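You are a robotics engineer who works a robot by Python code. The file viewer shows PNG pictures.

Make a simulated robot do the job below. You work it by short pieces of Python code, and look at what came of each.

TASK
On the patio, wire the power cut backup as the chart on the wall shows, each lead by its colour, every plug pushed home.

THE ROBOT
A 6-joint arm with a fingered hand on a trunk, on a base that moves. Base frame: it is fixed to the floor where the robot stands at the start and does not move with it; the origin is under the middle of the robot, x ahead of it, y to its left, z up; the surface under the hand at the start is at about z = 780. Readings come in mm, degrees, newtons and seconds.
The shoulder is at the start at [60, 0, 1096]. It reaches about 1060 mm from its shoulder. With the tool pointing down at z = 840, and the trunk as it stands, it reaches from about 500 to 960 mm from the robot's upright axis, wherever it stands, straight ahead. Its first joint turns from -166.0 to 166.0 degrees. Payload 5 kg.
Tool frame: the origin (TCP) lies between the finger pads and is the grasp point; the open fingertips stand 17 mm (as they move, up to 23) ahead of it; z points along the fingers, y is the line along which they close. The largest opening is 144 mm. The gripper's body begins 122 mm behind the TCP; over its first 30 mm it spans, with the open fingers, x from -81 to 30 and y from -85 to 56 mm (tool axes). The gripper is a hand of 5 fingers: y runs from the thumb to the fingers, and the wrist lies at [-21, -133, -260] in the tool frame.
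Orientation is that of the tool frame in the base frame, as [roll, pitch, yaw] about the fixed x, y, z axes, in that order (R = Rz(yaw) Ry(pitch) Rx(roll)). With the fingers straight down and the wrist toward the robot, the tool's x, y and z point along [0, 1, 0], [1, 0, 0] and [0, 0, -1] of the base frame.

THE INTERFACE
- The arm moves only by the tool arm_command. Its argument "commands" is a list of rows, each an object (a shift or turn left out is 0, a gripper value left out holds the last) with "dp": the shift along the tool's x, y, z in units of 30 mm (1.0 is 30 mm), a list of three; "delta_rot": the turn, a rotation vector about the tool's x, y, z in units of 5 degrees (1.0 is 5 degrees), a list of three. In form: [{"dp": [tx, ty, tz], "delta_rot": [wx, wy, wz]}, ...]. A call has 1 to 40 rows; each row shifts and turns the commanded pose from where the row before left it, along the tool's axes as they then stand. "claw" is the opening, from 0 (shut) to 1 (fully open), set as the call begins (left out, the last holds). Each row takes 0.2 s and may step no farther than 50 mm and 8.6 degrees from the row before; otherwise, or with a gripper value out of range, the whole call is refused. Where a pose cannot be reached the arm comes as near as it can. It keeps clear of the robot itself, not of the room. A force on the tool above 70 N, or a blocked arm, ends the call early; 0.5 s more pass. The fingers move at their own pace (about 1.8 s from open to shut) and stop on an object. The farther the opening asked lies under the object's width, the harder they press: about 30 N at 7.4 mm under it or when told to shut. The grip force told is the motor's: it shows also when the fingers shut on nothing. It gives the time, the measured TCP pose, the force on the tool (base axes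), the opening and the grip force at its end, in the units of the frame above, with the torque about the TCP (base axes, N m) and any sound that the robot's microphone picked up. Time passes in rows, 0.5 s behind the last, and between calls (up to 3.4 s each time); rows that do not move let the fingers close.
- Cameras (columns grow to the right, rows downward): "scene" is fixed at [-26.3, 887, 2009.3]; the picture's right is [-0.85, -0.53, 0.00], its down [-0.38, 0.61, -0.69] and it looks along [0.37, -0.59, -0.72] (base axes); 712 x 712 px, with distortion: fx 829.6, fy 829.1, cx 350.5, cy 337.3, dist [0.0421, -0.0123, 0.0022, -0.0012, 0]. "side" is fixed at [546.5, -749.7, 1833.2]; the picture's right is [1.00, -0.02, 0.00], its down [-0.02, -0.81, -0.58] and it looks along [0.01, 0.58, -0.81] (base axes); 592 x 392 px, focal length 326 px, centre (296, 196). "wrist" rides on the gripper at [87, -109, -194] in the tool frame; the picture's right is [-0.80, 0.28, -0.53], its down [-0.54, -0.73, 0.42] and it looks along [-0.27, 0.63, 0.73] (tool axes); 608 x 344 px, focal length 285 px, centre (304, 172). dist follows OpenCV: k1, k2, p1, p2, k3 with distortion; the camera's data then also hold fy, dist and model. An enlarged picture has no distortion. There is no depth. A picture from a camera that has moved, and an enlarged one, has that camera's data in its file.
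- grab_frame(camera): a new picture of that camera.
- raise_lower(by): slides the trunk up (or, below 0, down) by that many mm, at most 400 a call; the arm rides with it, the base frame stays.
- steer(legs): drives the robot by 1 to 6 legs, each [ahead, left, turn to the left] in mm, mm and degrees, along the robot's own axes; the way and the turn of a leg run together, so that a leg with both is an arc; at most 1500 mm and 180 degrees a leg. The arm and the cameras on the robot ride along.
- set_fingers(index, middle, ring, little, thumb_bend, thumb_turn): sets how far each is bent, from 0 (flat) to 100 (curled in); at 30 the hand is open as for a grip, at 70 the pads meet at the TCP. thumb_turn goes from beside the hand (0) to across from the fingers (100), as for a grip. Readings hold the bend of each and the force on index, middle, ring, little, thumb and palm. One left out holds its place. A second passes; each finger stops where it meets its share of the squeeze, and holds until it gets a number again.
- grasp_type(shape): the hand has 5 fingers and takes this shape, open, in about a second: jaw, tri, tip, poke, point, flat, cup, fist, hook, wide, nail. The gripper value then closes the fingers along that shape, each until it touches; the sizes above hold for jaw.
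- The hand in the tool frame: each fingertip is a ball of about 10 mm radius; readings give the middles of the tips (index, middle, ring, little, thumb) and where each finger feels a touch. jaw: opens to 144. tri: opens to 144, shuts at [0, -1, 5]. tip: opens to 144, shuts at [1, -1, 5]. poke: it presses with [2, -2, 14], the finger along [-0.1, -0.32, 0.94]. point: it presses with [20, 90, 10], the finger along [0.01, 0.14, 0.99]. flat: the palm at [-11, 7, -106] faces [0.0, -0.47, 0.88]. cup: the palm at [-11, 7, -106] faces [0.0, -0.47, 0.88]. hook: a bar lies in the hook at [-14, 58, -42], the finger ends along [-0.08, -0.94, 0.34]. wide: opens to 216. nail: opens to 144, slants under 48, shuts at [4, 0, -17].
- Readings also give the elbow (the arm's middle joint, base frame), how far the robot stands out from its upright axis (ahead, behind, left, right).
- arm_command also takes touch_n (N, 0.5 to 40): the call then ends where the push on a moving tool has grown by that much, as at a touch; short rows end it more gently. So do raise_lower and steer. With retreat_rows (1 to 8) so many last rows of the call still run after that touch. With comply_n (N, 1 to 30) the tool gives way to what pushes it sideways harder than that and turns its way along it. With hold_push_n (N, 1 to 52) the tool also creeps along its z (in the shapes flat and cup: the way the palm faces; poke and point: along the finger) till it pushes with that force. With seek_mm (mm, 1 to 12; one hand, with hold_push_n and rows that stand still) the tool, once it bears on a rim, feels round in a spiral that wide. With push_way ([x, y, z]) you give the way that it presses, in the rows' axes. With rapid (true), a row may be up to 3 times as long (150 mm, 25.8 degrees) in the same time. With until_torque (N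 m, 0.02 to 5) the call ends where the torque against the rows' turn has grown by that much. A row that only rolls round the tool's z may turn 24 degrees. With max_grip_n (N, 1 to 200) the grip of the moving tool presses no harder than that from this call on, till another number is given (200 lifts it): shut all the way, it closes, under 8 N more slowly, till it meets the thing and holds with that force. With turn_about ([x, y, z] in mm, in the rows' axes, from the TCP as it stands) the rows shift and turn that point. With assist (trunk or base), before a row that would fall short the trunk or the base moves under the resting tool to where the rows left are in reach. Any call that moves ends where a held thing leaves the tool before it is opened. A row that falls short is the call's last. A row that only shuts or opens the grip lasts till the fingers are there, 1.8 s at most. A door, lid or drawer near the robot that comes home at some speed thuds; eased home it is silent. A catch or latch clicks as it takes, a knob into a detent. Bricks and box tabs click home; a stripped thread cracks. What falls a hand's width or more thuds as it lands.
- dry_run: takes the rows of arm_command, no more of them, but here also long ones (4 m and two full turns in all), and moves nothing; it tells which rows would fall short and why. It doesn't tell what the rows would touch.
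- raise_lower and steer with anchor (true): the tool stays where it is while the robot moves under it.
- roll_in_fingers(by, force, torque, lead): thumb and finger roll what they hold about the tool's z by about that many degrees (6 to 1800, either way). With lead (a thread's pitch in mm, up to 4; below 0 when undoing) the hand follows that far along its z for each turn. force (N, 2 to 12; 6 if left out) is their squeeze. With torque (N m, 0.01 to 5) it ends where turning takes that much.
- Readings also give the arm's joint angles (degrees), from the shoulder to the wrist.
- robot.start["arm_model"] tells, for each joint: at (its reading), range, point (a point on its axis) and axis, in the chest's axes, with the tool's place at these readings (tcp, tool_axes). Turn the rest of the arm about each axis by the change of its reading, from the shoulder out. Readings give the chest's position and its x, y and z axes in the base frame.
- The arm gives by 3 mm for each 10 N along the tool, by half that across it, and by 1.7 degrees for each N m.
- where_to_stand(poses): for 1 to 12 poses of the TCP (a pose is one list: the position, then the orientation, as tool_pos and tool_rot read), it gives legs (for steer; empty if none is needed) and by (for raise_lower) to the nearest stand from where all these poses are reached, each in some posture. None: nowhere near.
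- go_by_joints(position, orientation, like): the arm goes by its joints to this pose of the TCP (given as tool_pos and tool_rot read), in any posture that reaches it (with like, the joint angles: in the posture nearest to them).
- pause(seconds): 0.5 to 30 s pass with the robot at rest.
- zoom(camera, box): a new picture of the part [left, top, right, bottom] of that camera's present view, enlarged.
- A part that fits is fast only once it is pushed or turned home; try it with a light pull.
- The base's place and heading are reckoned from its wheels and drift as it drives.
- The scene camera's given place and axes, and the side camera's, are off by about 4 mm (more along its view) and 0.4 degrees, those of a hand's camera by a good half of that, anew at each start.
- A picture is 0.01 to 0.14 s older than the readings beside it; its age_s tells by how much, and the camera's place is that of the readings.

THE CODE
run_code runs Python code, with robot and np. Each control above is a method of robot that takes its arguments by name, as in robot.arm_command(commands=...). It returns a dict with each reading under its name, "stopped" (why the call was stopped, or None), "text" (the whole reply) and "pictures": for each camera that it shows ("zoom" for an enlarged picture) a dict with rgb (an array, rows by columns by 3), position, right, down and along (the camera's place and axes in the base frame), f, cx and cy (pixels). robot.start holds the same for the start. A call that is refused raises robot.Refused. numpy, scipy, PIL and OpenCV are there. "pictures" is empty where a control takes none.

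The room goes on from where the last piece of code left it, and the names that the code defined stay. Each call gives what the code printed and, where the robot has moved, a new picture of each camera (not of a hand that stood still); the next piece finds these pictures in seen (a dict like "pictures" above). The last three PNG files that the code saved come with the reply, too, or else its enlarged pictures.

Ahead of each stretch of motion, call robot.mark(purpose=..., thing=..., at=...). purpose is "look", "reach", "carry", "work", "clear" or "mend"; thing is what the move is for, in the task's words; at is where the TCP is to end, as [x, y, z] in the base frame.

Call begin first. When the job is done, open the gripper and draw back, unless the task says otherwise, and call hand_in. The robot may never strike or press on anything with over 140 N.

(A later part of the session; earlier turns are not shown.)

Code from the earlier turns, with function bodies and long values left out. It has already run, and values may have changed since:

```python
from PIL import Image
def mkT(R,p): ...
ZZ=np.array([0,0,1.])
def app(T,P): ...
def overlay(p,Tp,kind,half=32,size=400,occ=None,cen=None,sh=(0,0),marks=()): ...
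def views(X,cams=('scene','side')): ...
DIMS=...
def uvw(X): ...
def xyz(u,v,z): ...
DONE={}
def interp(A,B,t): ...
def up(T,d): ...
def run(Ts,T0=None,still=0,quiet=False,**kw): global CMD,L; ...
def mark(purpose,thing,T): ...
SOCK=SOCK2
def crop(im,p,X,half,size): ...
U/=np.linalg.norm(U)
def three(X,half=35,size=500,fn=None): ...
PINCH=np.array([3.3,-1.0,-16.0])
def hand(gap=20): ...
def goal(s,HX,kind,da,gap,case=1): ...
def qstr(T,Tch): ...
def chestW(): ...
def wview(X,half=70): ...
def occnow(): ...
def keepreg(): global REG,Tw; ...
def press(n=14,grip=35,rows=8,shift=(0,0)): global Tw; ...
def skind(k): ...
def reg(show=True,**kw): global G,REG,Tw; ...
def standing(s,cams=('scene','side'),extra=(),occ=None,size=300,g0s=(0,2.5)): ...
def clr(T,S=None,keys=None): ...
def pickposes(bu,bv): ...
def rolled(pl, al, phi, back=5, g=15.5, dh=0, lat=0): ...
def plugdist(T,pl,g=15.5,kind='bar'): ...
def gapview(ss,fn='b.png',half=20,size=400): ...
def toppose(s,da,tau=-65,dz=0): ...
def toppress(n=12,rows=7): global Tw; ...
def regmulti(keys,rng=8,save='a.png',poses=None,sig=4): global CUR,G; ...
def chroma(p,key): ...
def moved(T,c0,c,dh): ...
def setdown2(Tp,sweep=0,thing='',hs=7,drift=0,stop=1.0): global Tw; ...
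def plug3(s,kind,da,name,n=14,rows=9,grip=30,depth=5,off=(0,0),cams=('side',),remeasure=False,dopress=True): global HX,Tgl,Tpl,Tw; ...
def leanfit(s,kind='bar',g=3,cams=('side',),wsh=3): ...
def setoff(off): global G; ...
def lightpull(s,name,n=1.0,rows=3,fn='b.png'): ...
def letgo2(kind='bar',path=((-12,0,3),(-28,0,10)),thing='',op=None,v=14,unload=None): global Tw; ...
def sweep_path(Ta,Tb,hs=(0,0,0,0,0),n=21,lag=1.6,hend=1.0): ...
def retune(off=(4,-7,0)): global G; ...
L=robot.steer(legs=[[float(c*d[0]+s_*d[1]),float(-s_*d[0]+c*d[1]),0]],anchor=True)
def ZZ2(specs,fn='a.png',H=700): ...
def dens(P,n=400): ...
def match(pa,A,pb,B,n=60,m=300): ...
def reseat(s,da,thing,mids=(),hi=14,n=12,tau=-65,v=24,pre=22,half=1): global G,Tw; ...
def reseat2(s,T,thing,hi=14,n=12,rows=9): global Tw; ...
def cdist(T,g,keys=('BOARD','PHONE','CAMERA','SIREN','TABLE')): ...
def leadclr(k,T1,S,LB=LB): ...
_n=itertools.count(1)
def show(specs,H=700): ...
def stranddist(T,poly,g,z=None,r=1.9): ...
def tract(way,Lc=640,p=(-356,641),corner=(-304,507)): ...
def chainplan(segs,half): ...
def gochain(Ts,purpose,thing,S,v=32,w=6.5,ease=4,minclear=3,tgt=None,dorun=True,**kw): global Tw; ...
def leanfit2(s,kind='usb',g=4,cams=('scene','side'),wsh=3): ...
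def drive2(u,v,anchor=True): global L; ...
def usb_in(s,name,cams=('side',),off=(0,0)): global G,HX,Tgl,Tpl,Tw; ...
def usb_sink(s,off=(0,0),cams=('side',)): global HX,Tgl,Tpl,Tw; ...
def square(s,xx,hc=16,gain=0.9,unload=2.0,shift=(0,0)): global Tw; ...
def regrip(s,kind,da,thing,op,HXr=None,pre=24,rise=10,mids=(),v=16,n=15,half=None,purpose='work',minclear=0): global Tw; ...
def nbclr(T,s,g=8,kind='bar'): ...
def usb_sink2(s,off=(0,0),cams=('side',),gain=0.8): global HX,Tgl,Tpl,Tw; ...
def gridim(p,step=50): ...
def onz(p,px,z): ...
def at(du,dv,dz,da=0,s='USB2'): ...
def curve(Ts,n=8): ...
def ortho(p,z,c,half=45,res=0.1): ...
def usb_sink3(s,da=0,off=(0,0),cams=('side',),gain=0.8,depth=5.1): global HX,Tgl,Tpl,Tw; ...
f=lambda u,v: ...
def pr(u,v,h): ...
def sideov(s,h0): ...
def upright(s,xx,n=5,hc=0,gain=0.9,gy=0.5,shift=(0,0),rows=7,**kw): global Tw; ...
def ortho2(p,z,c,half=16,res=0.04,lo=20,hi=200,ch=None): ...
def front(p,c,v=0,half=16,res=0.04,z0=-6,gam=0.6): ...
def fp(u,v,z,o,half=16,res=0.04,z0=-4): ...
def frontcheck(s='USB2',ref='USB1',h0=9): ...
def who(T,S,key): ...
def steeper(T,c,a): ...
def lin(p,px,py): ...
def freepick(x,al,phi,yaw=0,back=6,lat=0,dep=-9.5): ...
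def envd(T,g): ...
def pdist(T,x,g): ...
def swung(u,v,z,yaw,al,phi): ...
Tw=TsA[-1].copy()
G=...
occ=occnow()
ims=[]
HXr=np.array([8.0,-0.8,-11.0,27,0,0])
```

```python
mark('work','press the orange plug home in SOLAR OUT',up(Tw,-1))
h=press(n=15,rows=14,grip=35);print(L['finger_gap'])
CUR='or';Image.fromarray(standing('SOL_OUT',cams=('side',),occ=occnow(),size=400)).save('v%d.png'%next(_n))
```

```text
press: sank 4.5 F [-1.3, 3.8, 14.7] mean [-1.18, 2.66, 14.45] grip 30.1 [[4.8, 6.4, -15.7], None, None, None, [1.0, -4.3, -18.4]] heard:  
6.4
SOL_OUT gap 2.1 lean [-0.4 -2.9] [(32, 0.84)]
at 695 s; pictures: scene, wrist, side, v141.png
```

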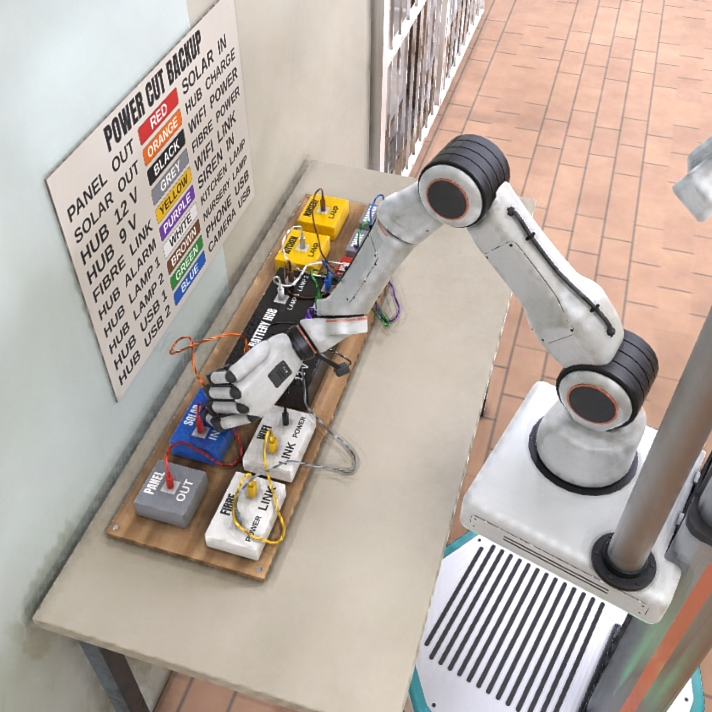

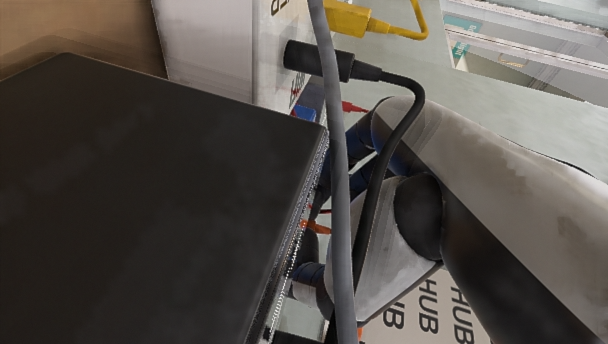

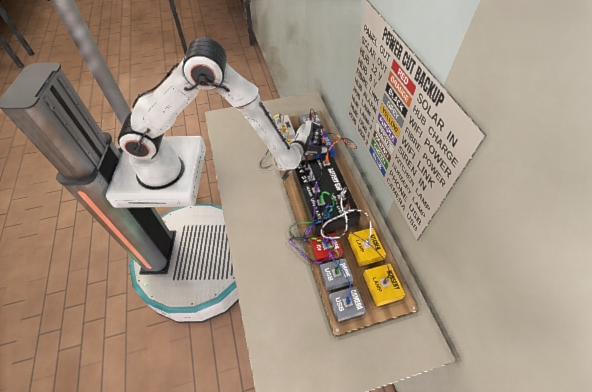

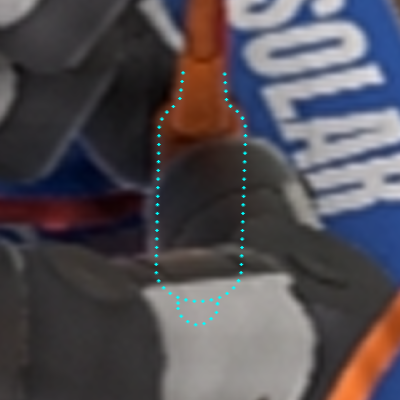

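```python
h=press(n=15,rows=8,grip=35,shift=(-1.2,1.2));print(uvw(L['mean force']))
Image.fromarray(standing('SOL_OUT',cams=('side',),occ=occnow(),size=400)).save('v%d.png'%next(_n))
```

```text
press: sank 0.2 F [-0.8, 0.1, 15.2] mean [-1.55, 0.38, 14.93] grip 30.0 [[5.6, 6.0, -16.1], None, None, None, [1.0, -5.3, -17.6]] heard:  
[-0.76 -1.4  14.93]
SOL_OUT gap 2.8 lean [-0.4 -2.5] [(34, 0.85)]
at 696 s; pictures: scene, wrist, side, v142.png
```

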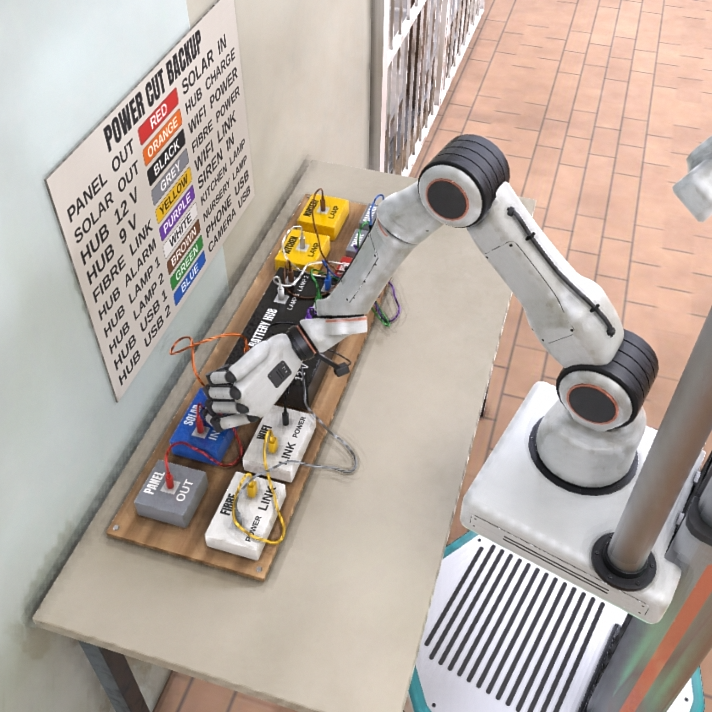

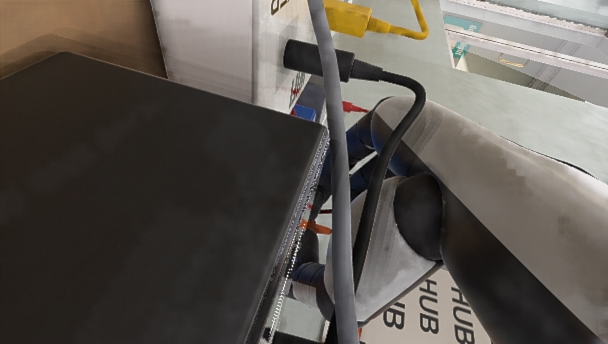

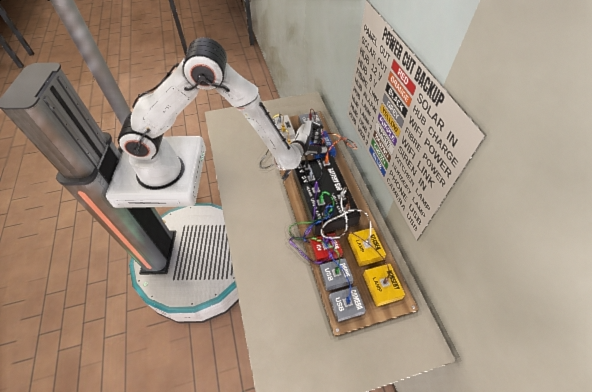

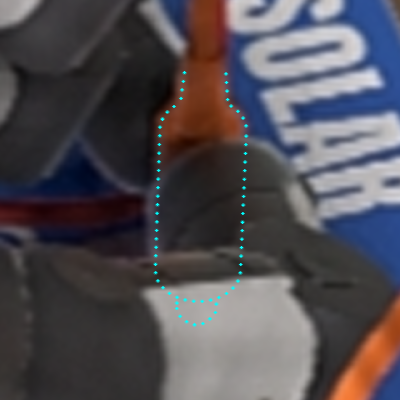

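```python
def ideal(s,g=0):
    kind=skind(s);R0=np.array([U,np.cross(-ZZ,U),-ZZ]).T;return mkT(R0,SOCK[s]+ZZ*(DIMS[kind]['L']/2+g))
pb=views(SOCK['SOL_OUT']+25*ZZ,('side',))[0];pw=wview(SOCK['SOL_OUT']+30*ZZ,40);pw2=wview(SOCK['PANEL']+30*ZZ,30)
pw3=wview(SOCK['W_POW']+20*ZZ,70)
Image.fromarray(np.hstack([overlay(pb,ideal('SOL_OUT'),'bar',size=420,half=30),overlay(pw,ideal('SOL_OUT'),'bar',size=420,half=34),overlay(pw3,ideal('W_POW'),'bar',size=420,half=34),overlay(pw2,ideal('PANEL'),'bar',size=420,half=34)])).save('v%d.png'%next(_n))
```

```text
at 696 s; pictures: v143.png
```

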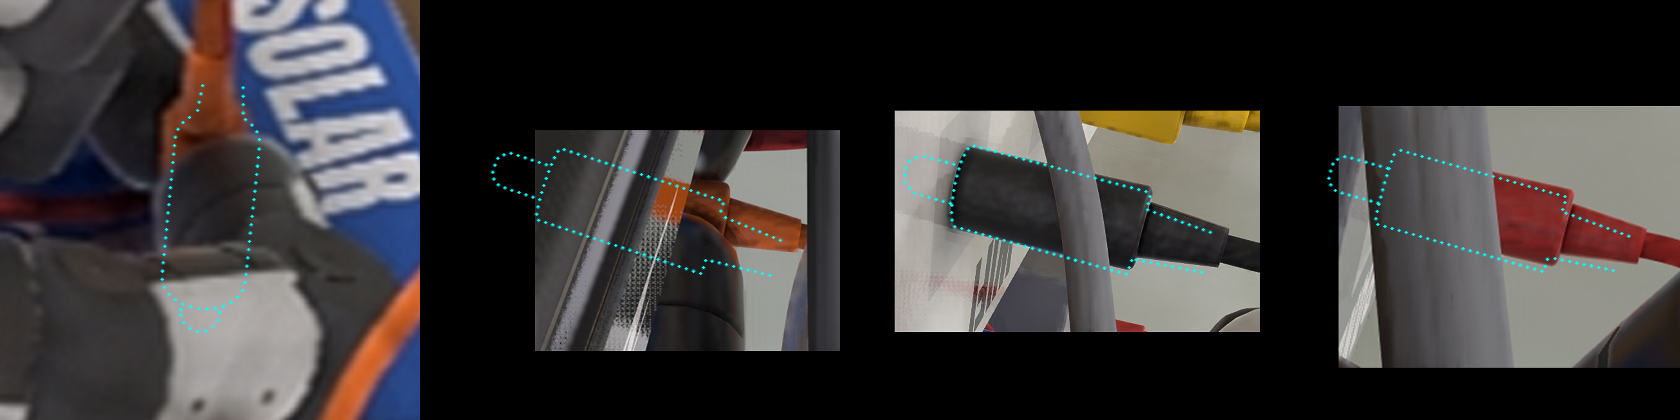

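```python
T=Tw.copy();h=T[:3,2].copy();h[2]=0;h/=np.linalg.norm(h)
T1=up(T,3.2*ZZ);T2=up(T,-6.8*h+1.5*U+6.0*ZZ)
mark('mend','orange plug in SOLAR OUT, grip it at the nails',T2)
run([T1,T1,interp(T1,T2,0.5),T2,T2],T0=T,claw=13.5/144);keepreg()
def idealview(s,ref=None):
    pb=views(SOCK[s]+25*ZZ,('scene','side'));pw=wview(SOCK[s]+24*ZZ,52)
    Image.fromarray(np.hstack([overlay(p,ideal(s),'bar',size=480,half=32) for p in pb+[pw]])).save('v%d.png'%next(_n))
idealview('SOL_OUT');print((np.linalg.inv(Tw)@ideal('SOL_OUT'))[:3,3])
```

```text
t697.8 pinch[668.7 215.1 851.9] psi/tau[109.2 -63.1] F[-0.4, -0.2, 0.8] Tq[0.04, -0.03, -0.03] gap14.5 grip0.1 ff[0.0, 0.0, 0.1, 0.1, 0.0] tips[[4.1, 18.2, -15.6], [3.4, -18.3, -18.1]] q[  0  39 118 -51 -69 -31] err[-9.8 15.6 -3.2] [-0.1  0.1  0.5]  {"joints allow a turn about the tool's z of": [260.0, -70.0]}
[ 5.58 -0.36 -6.52]
at 698 s; pictures: scene, wrist, side, v144.png
```

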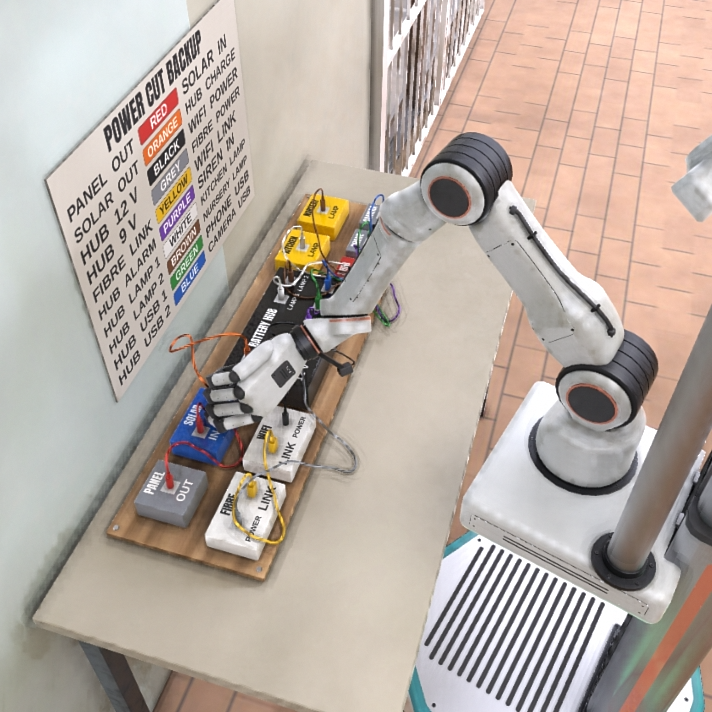

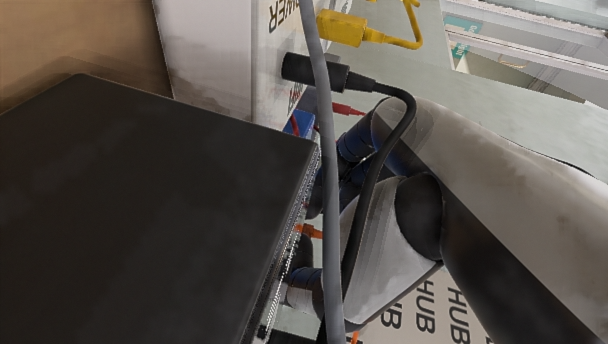

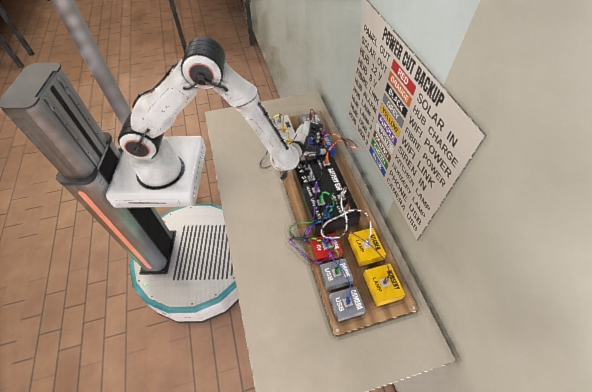

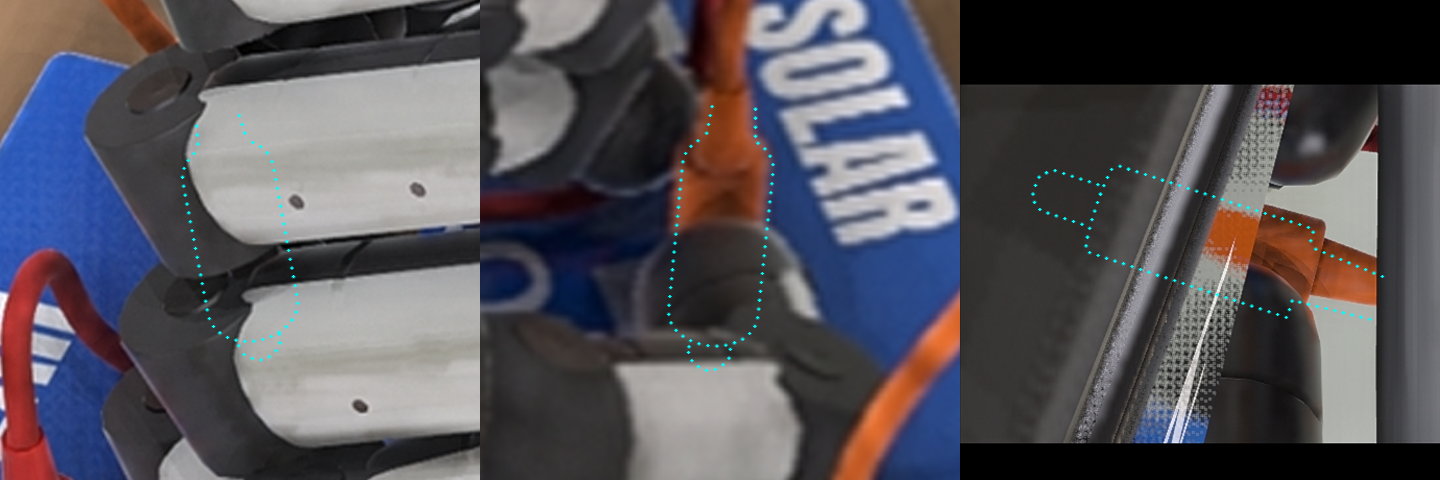

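```python
mark('work','press the orange plug home in SOLAR OUT',up(Tw,-1))
h=press(n=15,rows=14,grip=35,shift=(0.8,-1.0));print(uvw(L['mean force']),L['finger_gap'])
idealview('SOL_OUT')
```

```text
press: sank 8.1 F [-1.1, 1.4, 14.2] mean [-1.16, 1.1, 10.38] grip 26.2 [[-0.1, 5.4, -7.7], None, None, None, [-1.7, -6.5, -8.1]] heard:  
[-1.36 -0.85 10.38] 2.9
at 701 s; pictures: scene, wrist, side, v145.png
```

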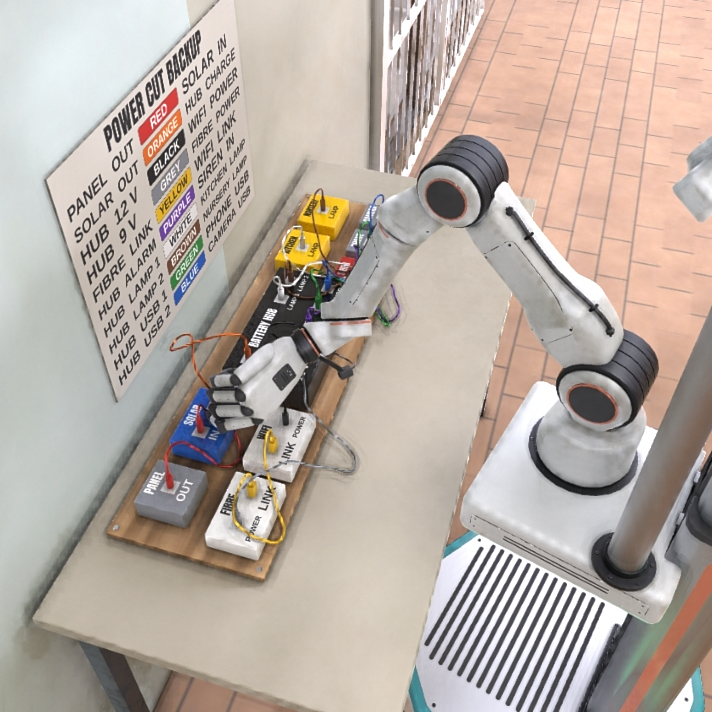

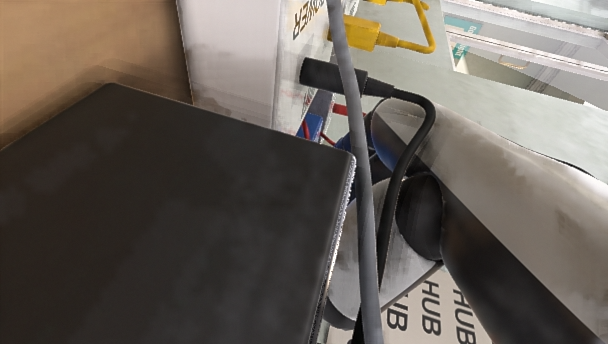

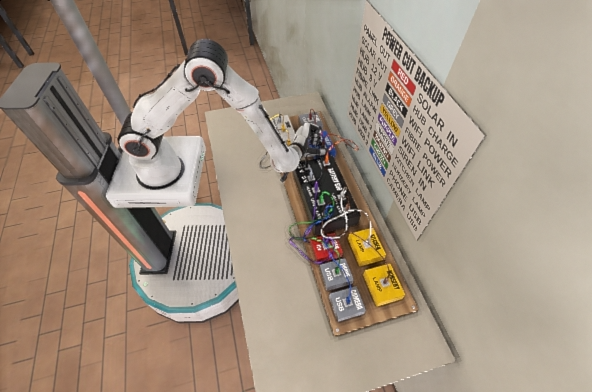

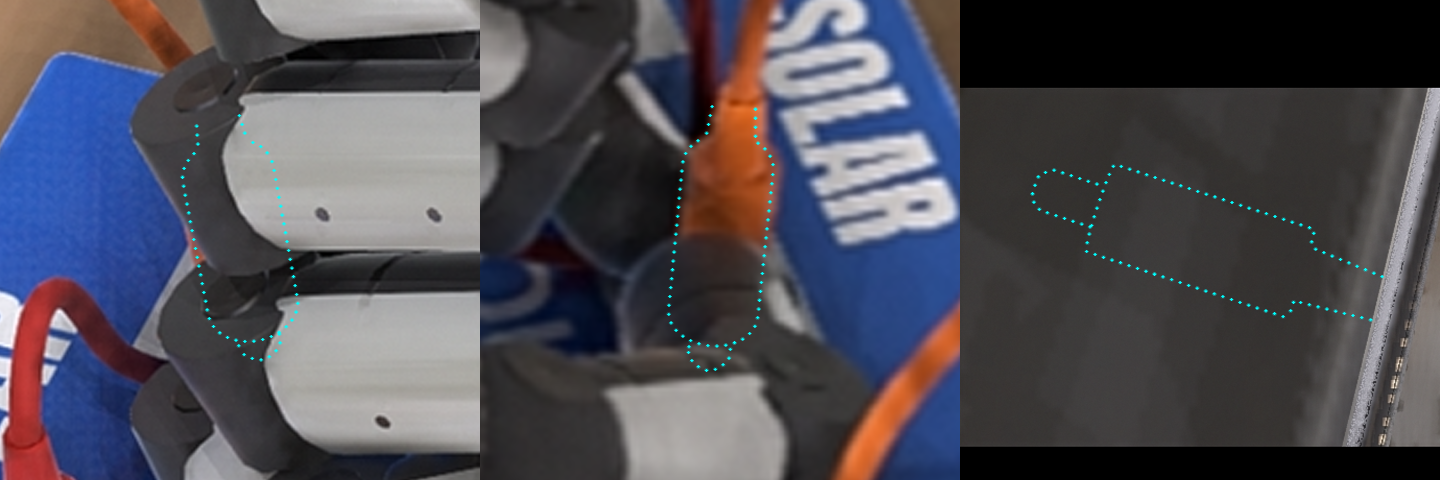

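```python
F=np.array(L['force']);Mq=np.array(L['ft_torque']);r=(SOCK['SOL_OUT']-Tw[:3,3])/1000;Ms=uvw(Mq-np.cross(r,F));print('torque at socket',Ms,'=> load offset u,v mm',-Ms[1]/F[2]*1000,Ms[0]/F[2]*1000,L['finger forces'])
print(uvw(app(Tw,PINCH)-SOCK['SOL_OUT']),clr(Tw,hand(4)))
```

```text
torque at socket [ 0.01  0.1  -0.01] => load offset u,v mm -7.08674706309183 0.5301042236421638 [22.0, 0.0, 0.1, 0.0, 20.8, 0.0]
[ 1.27 -7.91 11.81] [(-5.2, 'plug SOL_OUT'), (-1.8, 'relief SOL_OUT'), (-1.2, 'SOLAR'), (3.3, 'relief W_POW')]
at 701 s; pictures: none, as the robot has not moved
```

```python
letgo2('bar',path=((-7,0,5),(-14,0,22),(-24,4,52),(-40,22,96)),thing='orange plug in SOLAR OUT',op=14,v=14)
reg(rng=8)
gapview(['SOL_OUT','SOL_IN','PANEL','W_POW'],fn='v%d.png'%next(_n),size=420)
occ=occnow();ims=[]
for s_,c_ in(('CHARGE','or'),('SOL_OUT','or'),('SOL_IN','re'),('PANEL','re')):
    CUR=c_;ims.append(standing(s_,occ=occ,size=210))
Image.fromarray(np.hstack(ims)).save('v%d.png'%next(_n))
```

```text
t703.9 pinch[626.  222.7 938.1] psi/tau[109.2 -63.2] F[0.7, 0.7, 0.6] Tq[0.04, 0.0, 0.01] gap14.8 grip0.1 ff[0.1, 0.1, 0.0, 0.0, 0.0] tips[[3.6, 18.3, -16.2], [3.3, -17.8, -17.7]] q[ -1  22 128 -54 -66 -25] err[-7.5 14.6 -3.3] [-0.1  0.3  0.5]  {"joints allow a turn about the tool's z of": [260.0, -80.0]}
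pnp [ 0.35  0.82  0.68  0.03 -0.    0.02] sd [0.03 0.04 0.04] PANEL:0.8 SOL_IN:0.8 SOL_OUT:0.8 F_LINK:0.8 W_LINK:0.7 W_POW:0.8 
CHARGE gap 1.3 lean [ 0.3 -0.4] [(89, 0.9)]
SOL_OUT gap -0.3 lean [0.  1.9] [(63, 0.94), (69, 1.0)]
SOL_IN gap 0.6 lean [2.9 1.6] [(66, 1.0), (55, 0.75)]
PANEL gap -0.5 lean [ 2.3 -2.1] [(57, 1.0)]
at 704 s; pictures: scene, wrist, side, v146.png, v147.png
```

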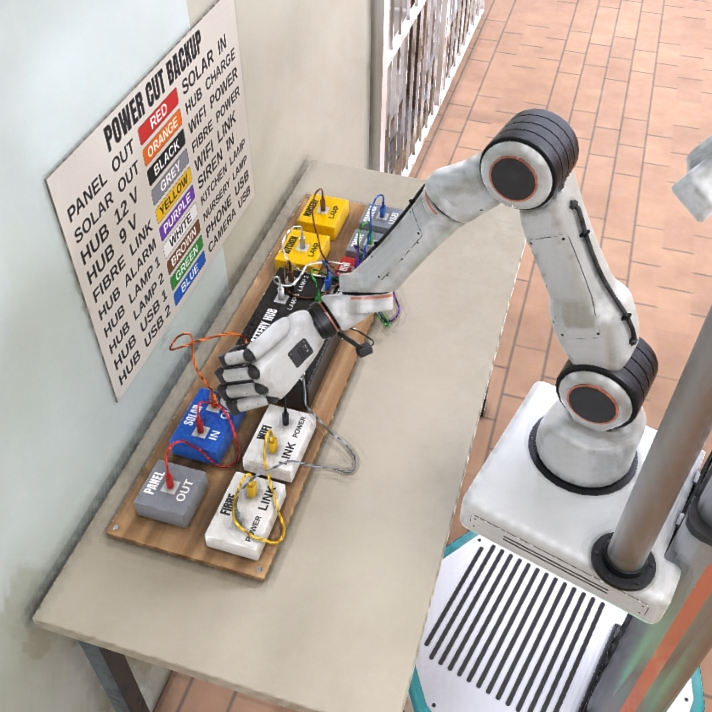

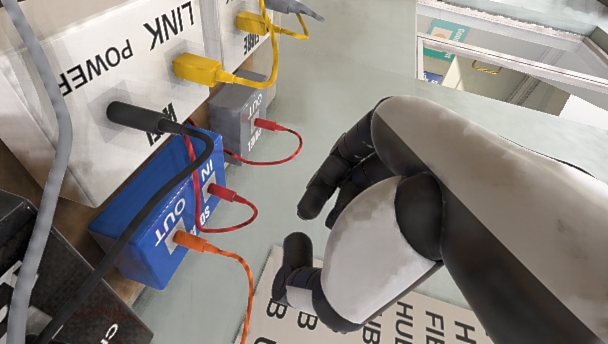

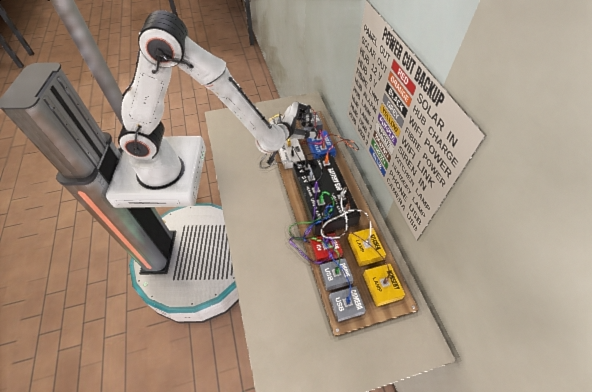

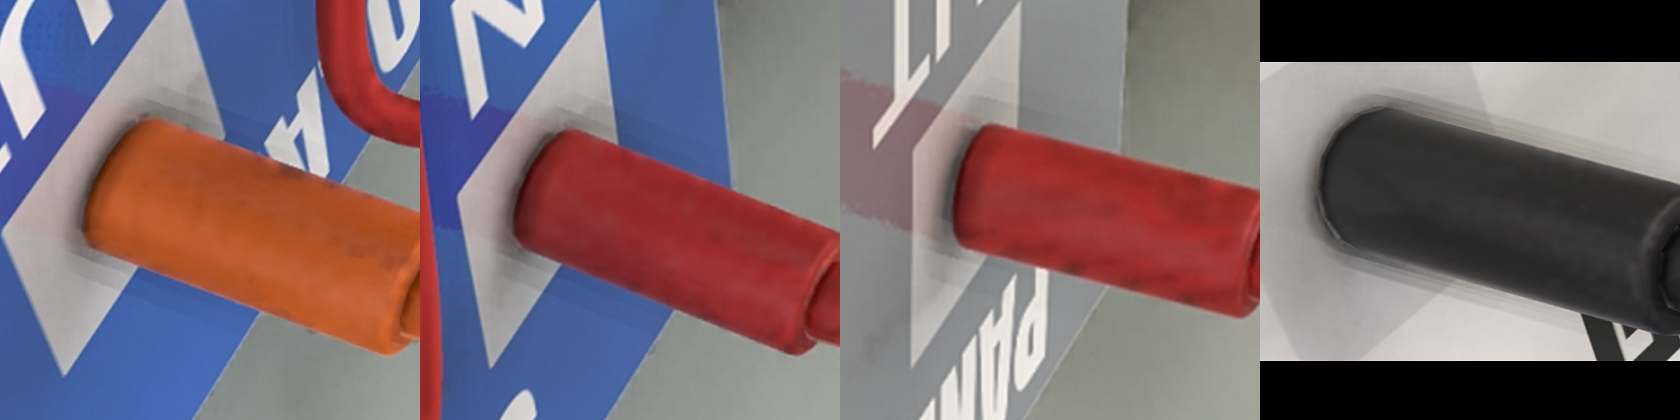

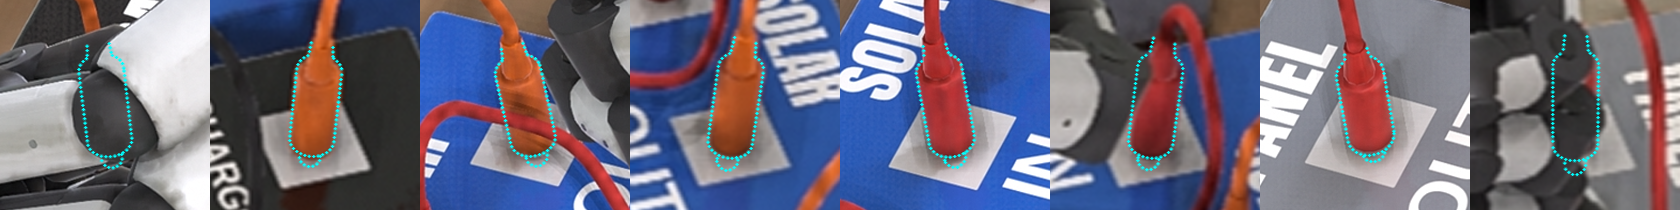

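```python
HXr=np.array([7.1,-0.3,-6.4,29,0,0])
ok=regrip('PANEL','bar',-8,'red plug in PANEL OUT',14,HXr=HXr,pre=20,rise=25,mids=[xyz(-150,670,935)],v=20,purpose='reach',minclear=2)
reg();print((np.linalg.inv(Tw)@ideal('PANEL'))[:3,3])
idealview('PANEL')
gapview(['PANEL','SOL_IN'],fn='v%d.png'%next(_n),size=500)
```

```text
clear [(9.7, 'PANEL'), (19.7, 'relief F_POW'), (25.0, 'relief F_LINK')]
178 mids 0 j  {'ok': True, 'q': [-29, 36, 122, -9, -54, -48], 'marg': 16, 'jump': 1, 'clear': (13.2, 'PANEL', (8, 45, -31)), 'arm': 124, 'selfc': 139, 'rot': 16, 'jt': 138, 'mid': (36.6, 'relief F_POW')}
-41,665,935 ψ108 τ-63 e0 | -81,664,935 ψ109 τ-63 e0 | -117,665,935 ψ108 τ-64 e1 | -150,670,934 ψ106 τ-65 e1 | -179,678,920 ψ104 τ-64 e1 | -204,686,888 ψ101 τ-62 e1 | -207,692,863 ψ98 τ-61 e0 | -204,708,853 ψ96 τ-60 e0
14 {'ok': True, 'q': [-29, 36, 122, -9, -54, -48], 'marg': 16, 'jump': 1, 'clear': (13.2, 'PANEL', (8, 45, -31)), 'arm': 122, 'selfc': 139, 'rot': 16, 'jt': 138, 'mid': (37.3, 'relief F_POW')}
t707.1 pinch[623.5 390.3 854.5] psi/tau[ 97.4 -60.6] F[-0.6, 0.6, 0.3] Tq[-0.03, -0.02, 0.01] gap14.8 grip0.1 ff[0.0, 0.0, 0.0, 0.0, 0.0] tips[[3.6, 18.3, -16.2], [3.3, -17.8, -17.7]] q[-29  36 122  -9 -54 -48] err[-10.8  14.3   1.3] [-0.1  0.4  0.8]  {"joints allow a turn about the tool's z of": [280.0, -40.0]}
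[-0.6, 0.6, 0.3] None
pnp [-1.49 -1.43 -1.27  0.04  0.06 -0.01] sd [0.07 0.13 0.06] PANEL:0.3 F_POW:0.8 F_LINK:0.8 
[ 6.61 -0.78 -5.99]
at 707 s; pictures: scene, wrist, side, v148.png, v149.png
```

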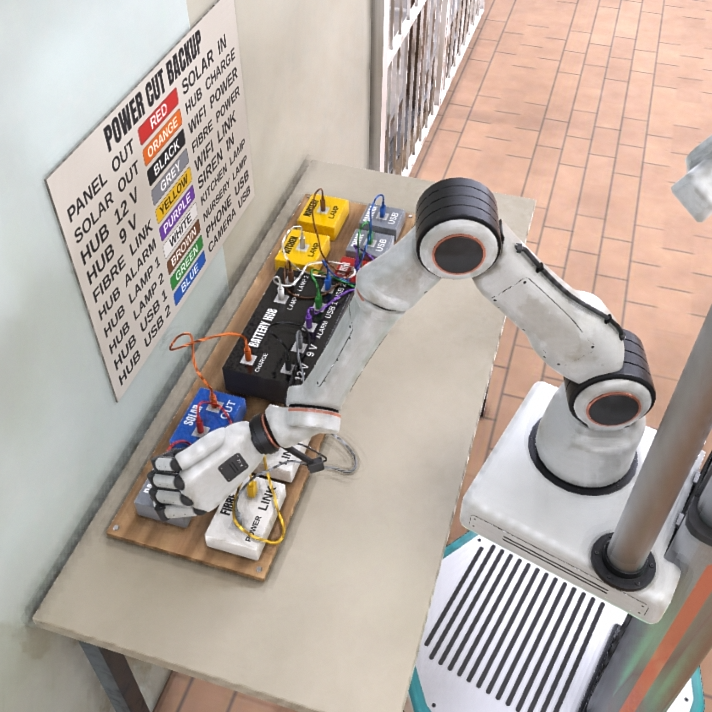

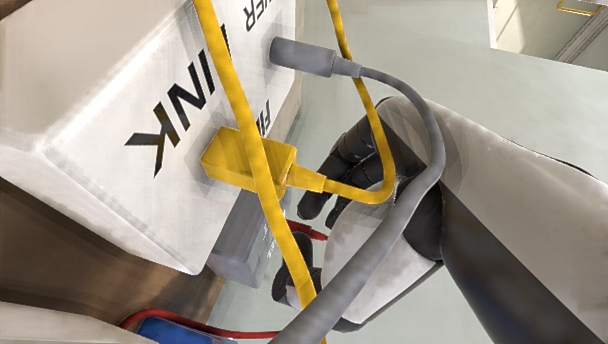

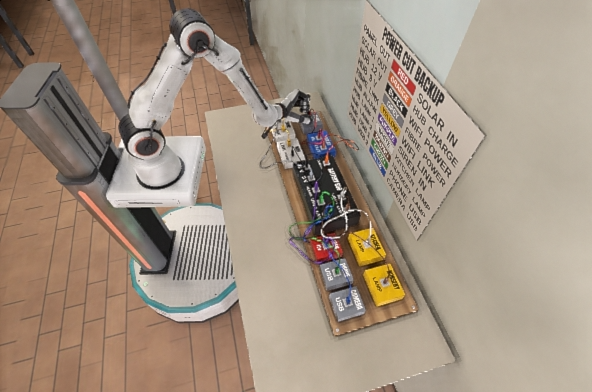

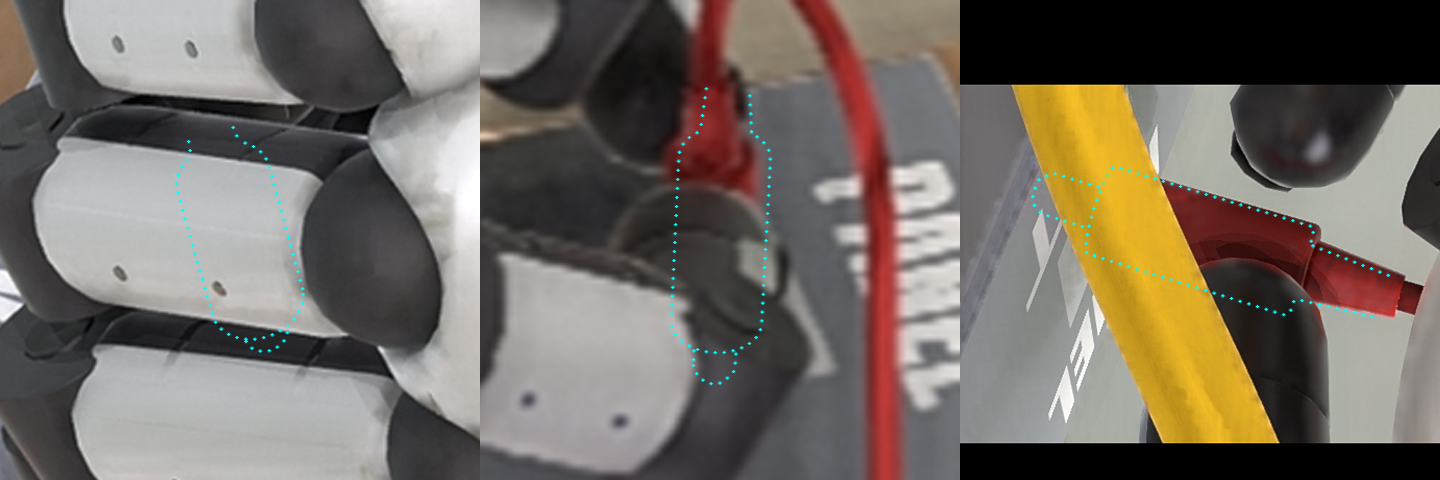

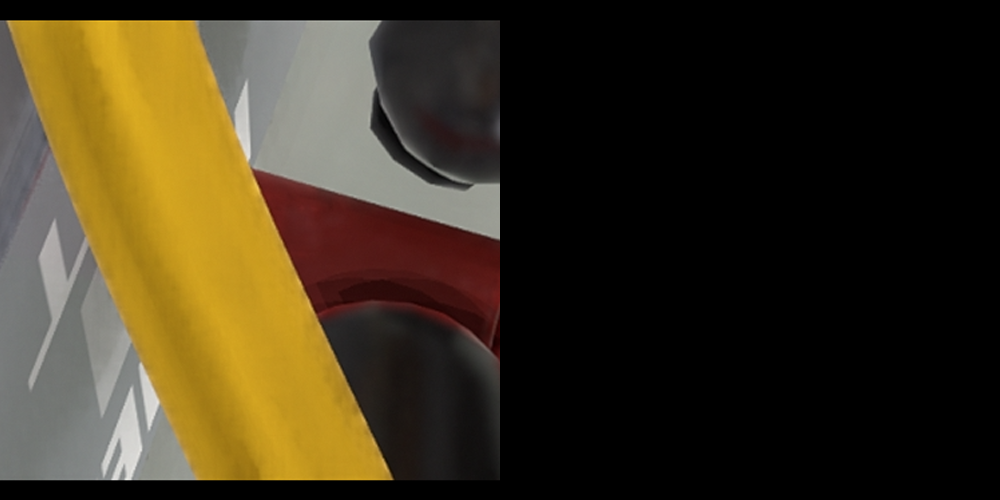

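```python
mark('work','press the red plug home in PANEL OUT',up(Tw,-1))
run([Tw]*2,T0=Tw,claw=0,max_grip_n=30);keepreg();print(uvw(L['force']))
h=press(n=15,rows=11,grip=35);print(uvw(L['mean force']),L['finger_gap'])
idealview('PANEL')
```

```text
t708.6 pinch[624.7 390.5 855.6] psi/tau[ 97.5 -60.7] F[0.1, 1.7, 1.3] Tq[0.04, 0.01, -0.02] gap4.1 grip16.3 ff[13.6, 0.1, 0.1, 0.0, 12.0] tips[[5.5, 12.1, -16.1], [2.8, -14.0, -18.2]] q[-29  36 122  -9 -54 -48] err[-8.9 14.1  3.6] [0.  0.1 0.8]  {'mean force': [0.31, 0.51, 0.2], 'touch': [[6.3, 4.5, -9.6], None, None, None, [3.5, -5.9, -11.4]], "joints allow a turn about the tool's z of": [280.0, -40.0]}
[-1.62  0.52  1.3 ]
press: sank 2.9 F [0.3, -1.7, 15.5] mean [0.31, -1.27, 12.8] grip 29.5 [[3.4, 4.9, -10.1], None, None, None, [3.1, -6.2, -11.3]] heard:  
[ 1.31 -0.02 12.8 ] 4.2
at 711 s; pictures: scene, wrist, side, v150.png
```

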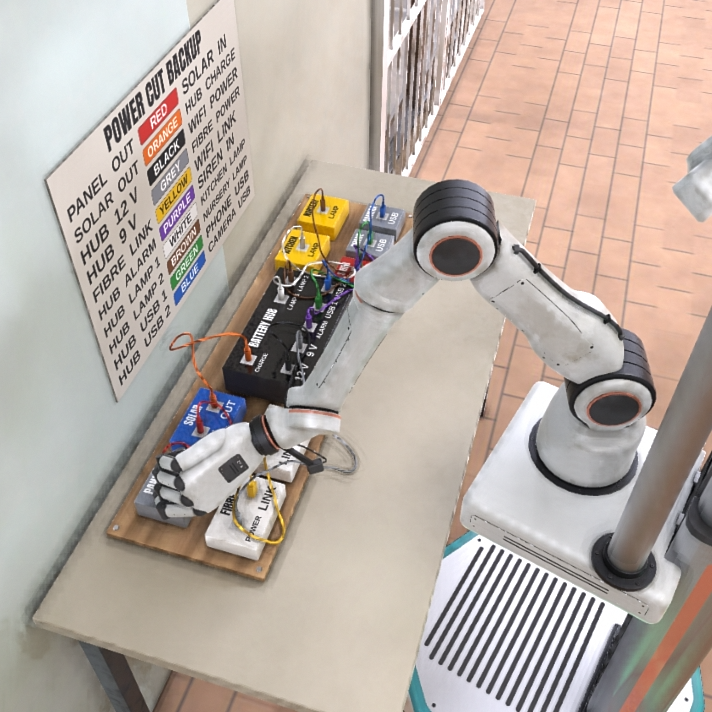

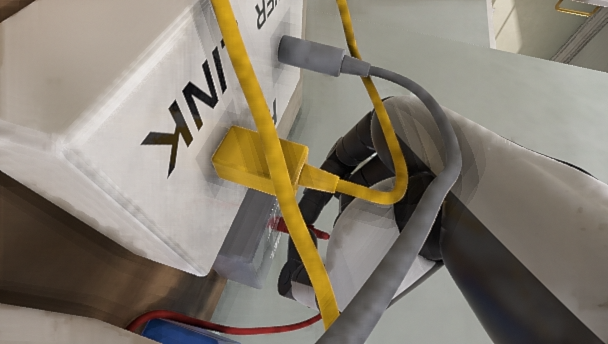

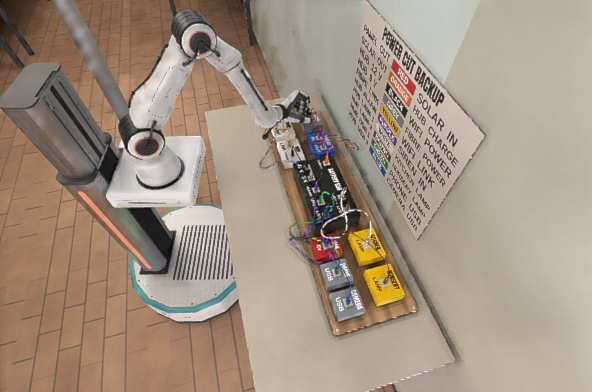

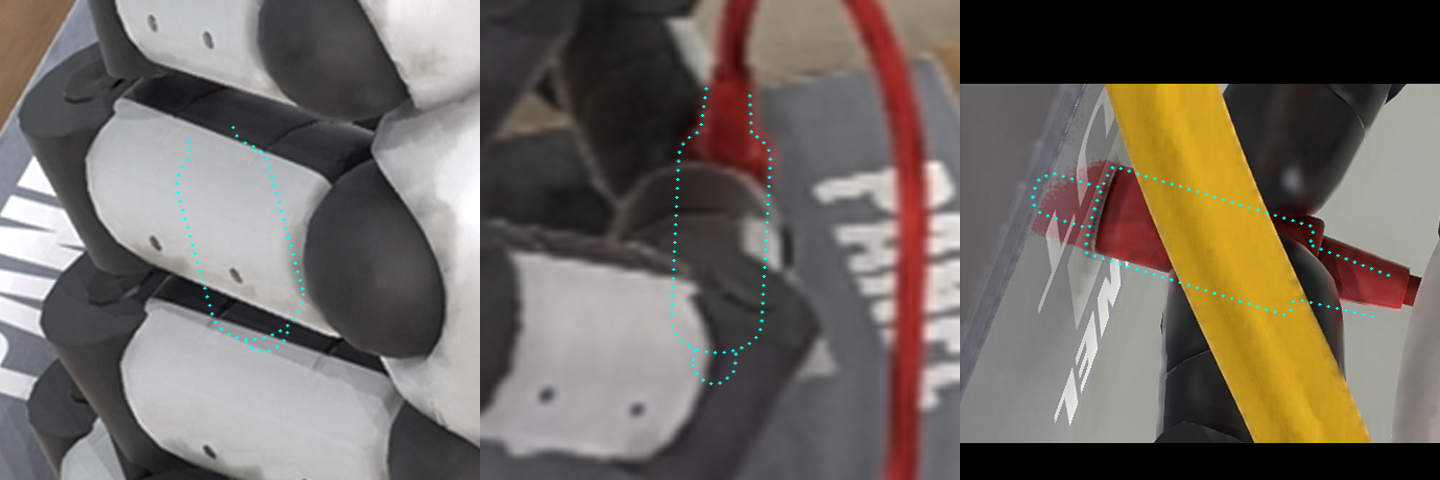

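```python
def foot(s,half=12,size=600):
    p=wview(SOCK[s]+3*ZZ,30);d=p['position']-SOCK[s];print(s,'elev %.1f'%np.degrees(np.arctan2(d[2],np.hypot(d[0],d[1]))),'dist %.0f'%np.linalg.norm(d))
    im=crop(np.asarray(p['rgb']).astype(np.uint8),p,SOCK[s]+3*ZZ,half,size);return (255*(im/255.)**0.75).astype(np.uint8)
Image.fromarray(np.hstack([foot('PANEL'),foot('F_POW')])).save('v%d.png'%next(_n))
```

```text
PANEL elev 8.7 dist 233
F_POW elev 16.4 dist 142
at 711 s; pictures: v151.png
```

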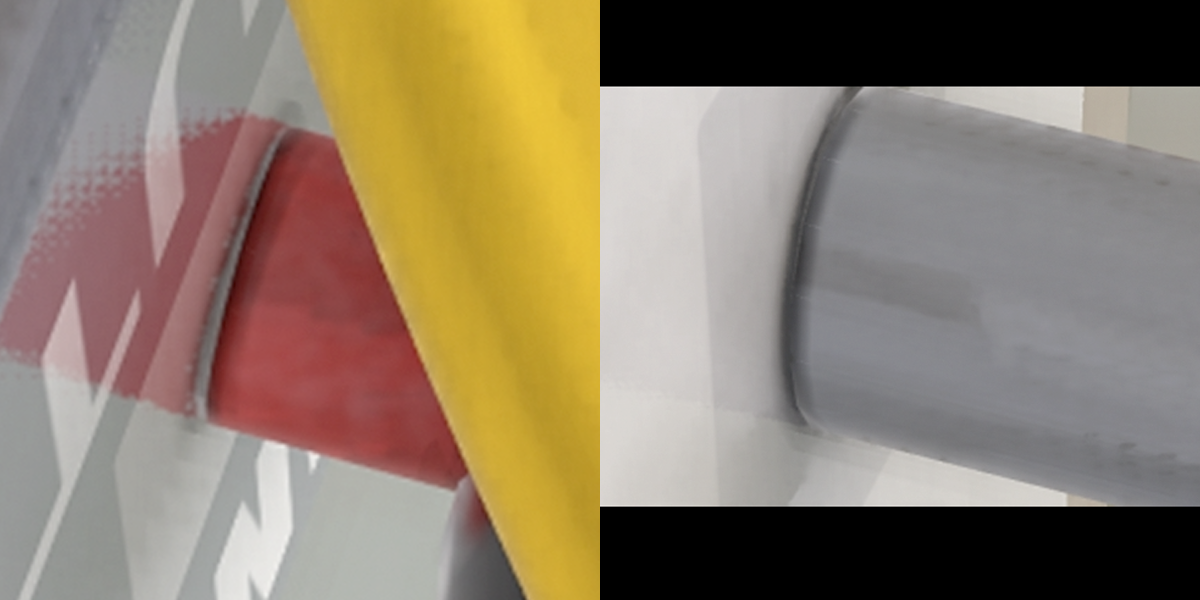

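```python
letgo2('bar',path=((-7,0,4),(-15,0,20),(-26,0,50),(-42,-8,92)),thing='red plug in PANEL OUT',op=14,v=14)
reg(rng=8)
occ=occnow();ims=[]
for s_,c_ in(('CHARGE','or'),('SOL_OUT','or'),('SOL_IN','re'),('PANEL','re')):
    CUR=c_;ims.append(standing(s_,occ=occ,size=210))
Image.fromarray(np.hstack(ims)).save('v%d.png'%next(_n))
Image.fromarray(np.hstack([foot(s_,size=420) for s_ in('PANEL','F_POW','F_LINK')])).save('v%d.png'%next(_n))
HXr=np.array([7.1,-0.3,-6.4,29,0,0]);sv=DONE.pop('SOL_IN')
for da in(-60,-45,-30,-15,0,10,15,20,25,30):
    T=goal('SOL_IN',HXr,'bar',da,-9);print(da,clr(T,hand(14))[:3],'cam',uvw(app(T,[87,-109,-194])).round(0),qstr(T,chestW()).split(' / ')[-1])
DONE['SOL_IN']=sv
```

```text
t713.8 pinch[583.4 377.8 942.9] psi/tau[ 97.4 -60.8] F[-0.6, -0.3, 0.7] Tq[-0.01, 0.01, 0.02] gap14.6 grip0.1 ff[0.1, 0.0, 0.0, 0.0, 0.1] tips[[4.2, 18.4, -16.5], [1.3, -17.7, -18.7]] q[-30  19 132 -14 -46 -46] err[-9.3 15.1 -2.6] [-0.3  0.3  0.6]  {"joints allow a turn about the tool's z of": [270.0, -30.0]}
pnp [ 1.34  1.3  -0.18 -0.04 -0.01 -0.05] sd [0.05 0.07 0.06] PANEL:0.8 F_POW:0.8 F_LINK:0.5 
CHARGE gap 0.6 lean [-0.5 -0.5] [(67, 0.91), (69, 0.91)]
SOL_OUT gap -0.2 lean [-0.   1.8] [(63, 0.92), (69, 1.0)]
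SOL_IN gap -0.0 lean [2.9 1.7] [(4, 1.0), (68, 0.99)]
PANEL gap -0.5 lean [-2.3  1.4] [(35, 0.89), (78, 1.0)]
PANEL elev 24.7 dist 298
F_POW elev 38.0 dist 210
F_LINK elev 44.2 dist 186
-60 [(8.8, 'SOLAR'), (9.6, 'relief PANEL'), (19.8, 'plug PANEL')] cam [-206.  519.  865.] [-41, 39, 115, 74, -59, -79] self147 arm119
-45 [(8.8, 'SOLAR'), (18.6, 'relief PANEL'), (19.0, 'PANEL')] cam [-151.  495.  865.] [-35, 35, 123, 45, -56, -68] self149 arm126
-30 [(8.9, 'SOLAR'), (18.6, 'PANEL'), (22.9, 'plug SOL_OUT')] cam [-92. 485. 865.] [-26, 33, 127, 16, -56, -57] self148 arm128
-15 [(9.0, 'SOLAR'), (9.9, 'plug SOL_OUT'), (13.2, 'relief SOL_OUT')] cam [-32. 491. 865.] [-17, 34, 127, -13, -58, -46] self146 arm116
0 [(-3.6, 'plug SOL_OUT'), (-0.2, 'relief SOL_OUT'), (8.8, 'SOLAR')] cam [ 24. 512. 865.] [-9, 36, 122, -40, -62, -34] self143 arm94
10 [(-10.8, 'plug SOL_OUT'), (-7.7, 'relief SOL_OUT'), (8.8, 'SOLAR')] cam [ 58. 534. 865.] [-5, 39, 116, -55, -67, -27] self138 arm87
15 [(-11.2, 'plug SOL_OUT'), (-9.7, 'relief SOL_OUT'), (-1.5, 'HUB')] cam [ 73. 547. 865.] [-4, 40, 113, -61, -70, -23] self136 arm85
20 [(-12.1, 'HUB'), (-11.5, 'relief SOL_OUT'), (-11.1, 'plug SOL_OUT')] cam [ 87. 562. 865.] [-3, 42, 109, -67, -73, -19] self133 arm84
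25 [(-14.8, 'relief SOL_OUT'), (-13.0, 'HUB'), (-10.9, 'plug SOL_OUT')] cam [100. 577. 865.] [-2, 44, 105, -72, -77, -16] self129 arm84
30 [(-17.0, 'relief SOL_OUT'), (-13.0, 'HUB'), (-10.2, 'plug SOL_OUT')] cam [111. 594. 865.] [-1, 46, 101, -76, -81, -12] self125 arm84
at 714 s; pictures: scene, wrist, side, v152.png, v153.png
```

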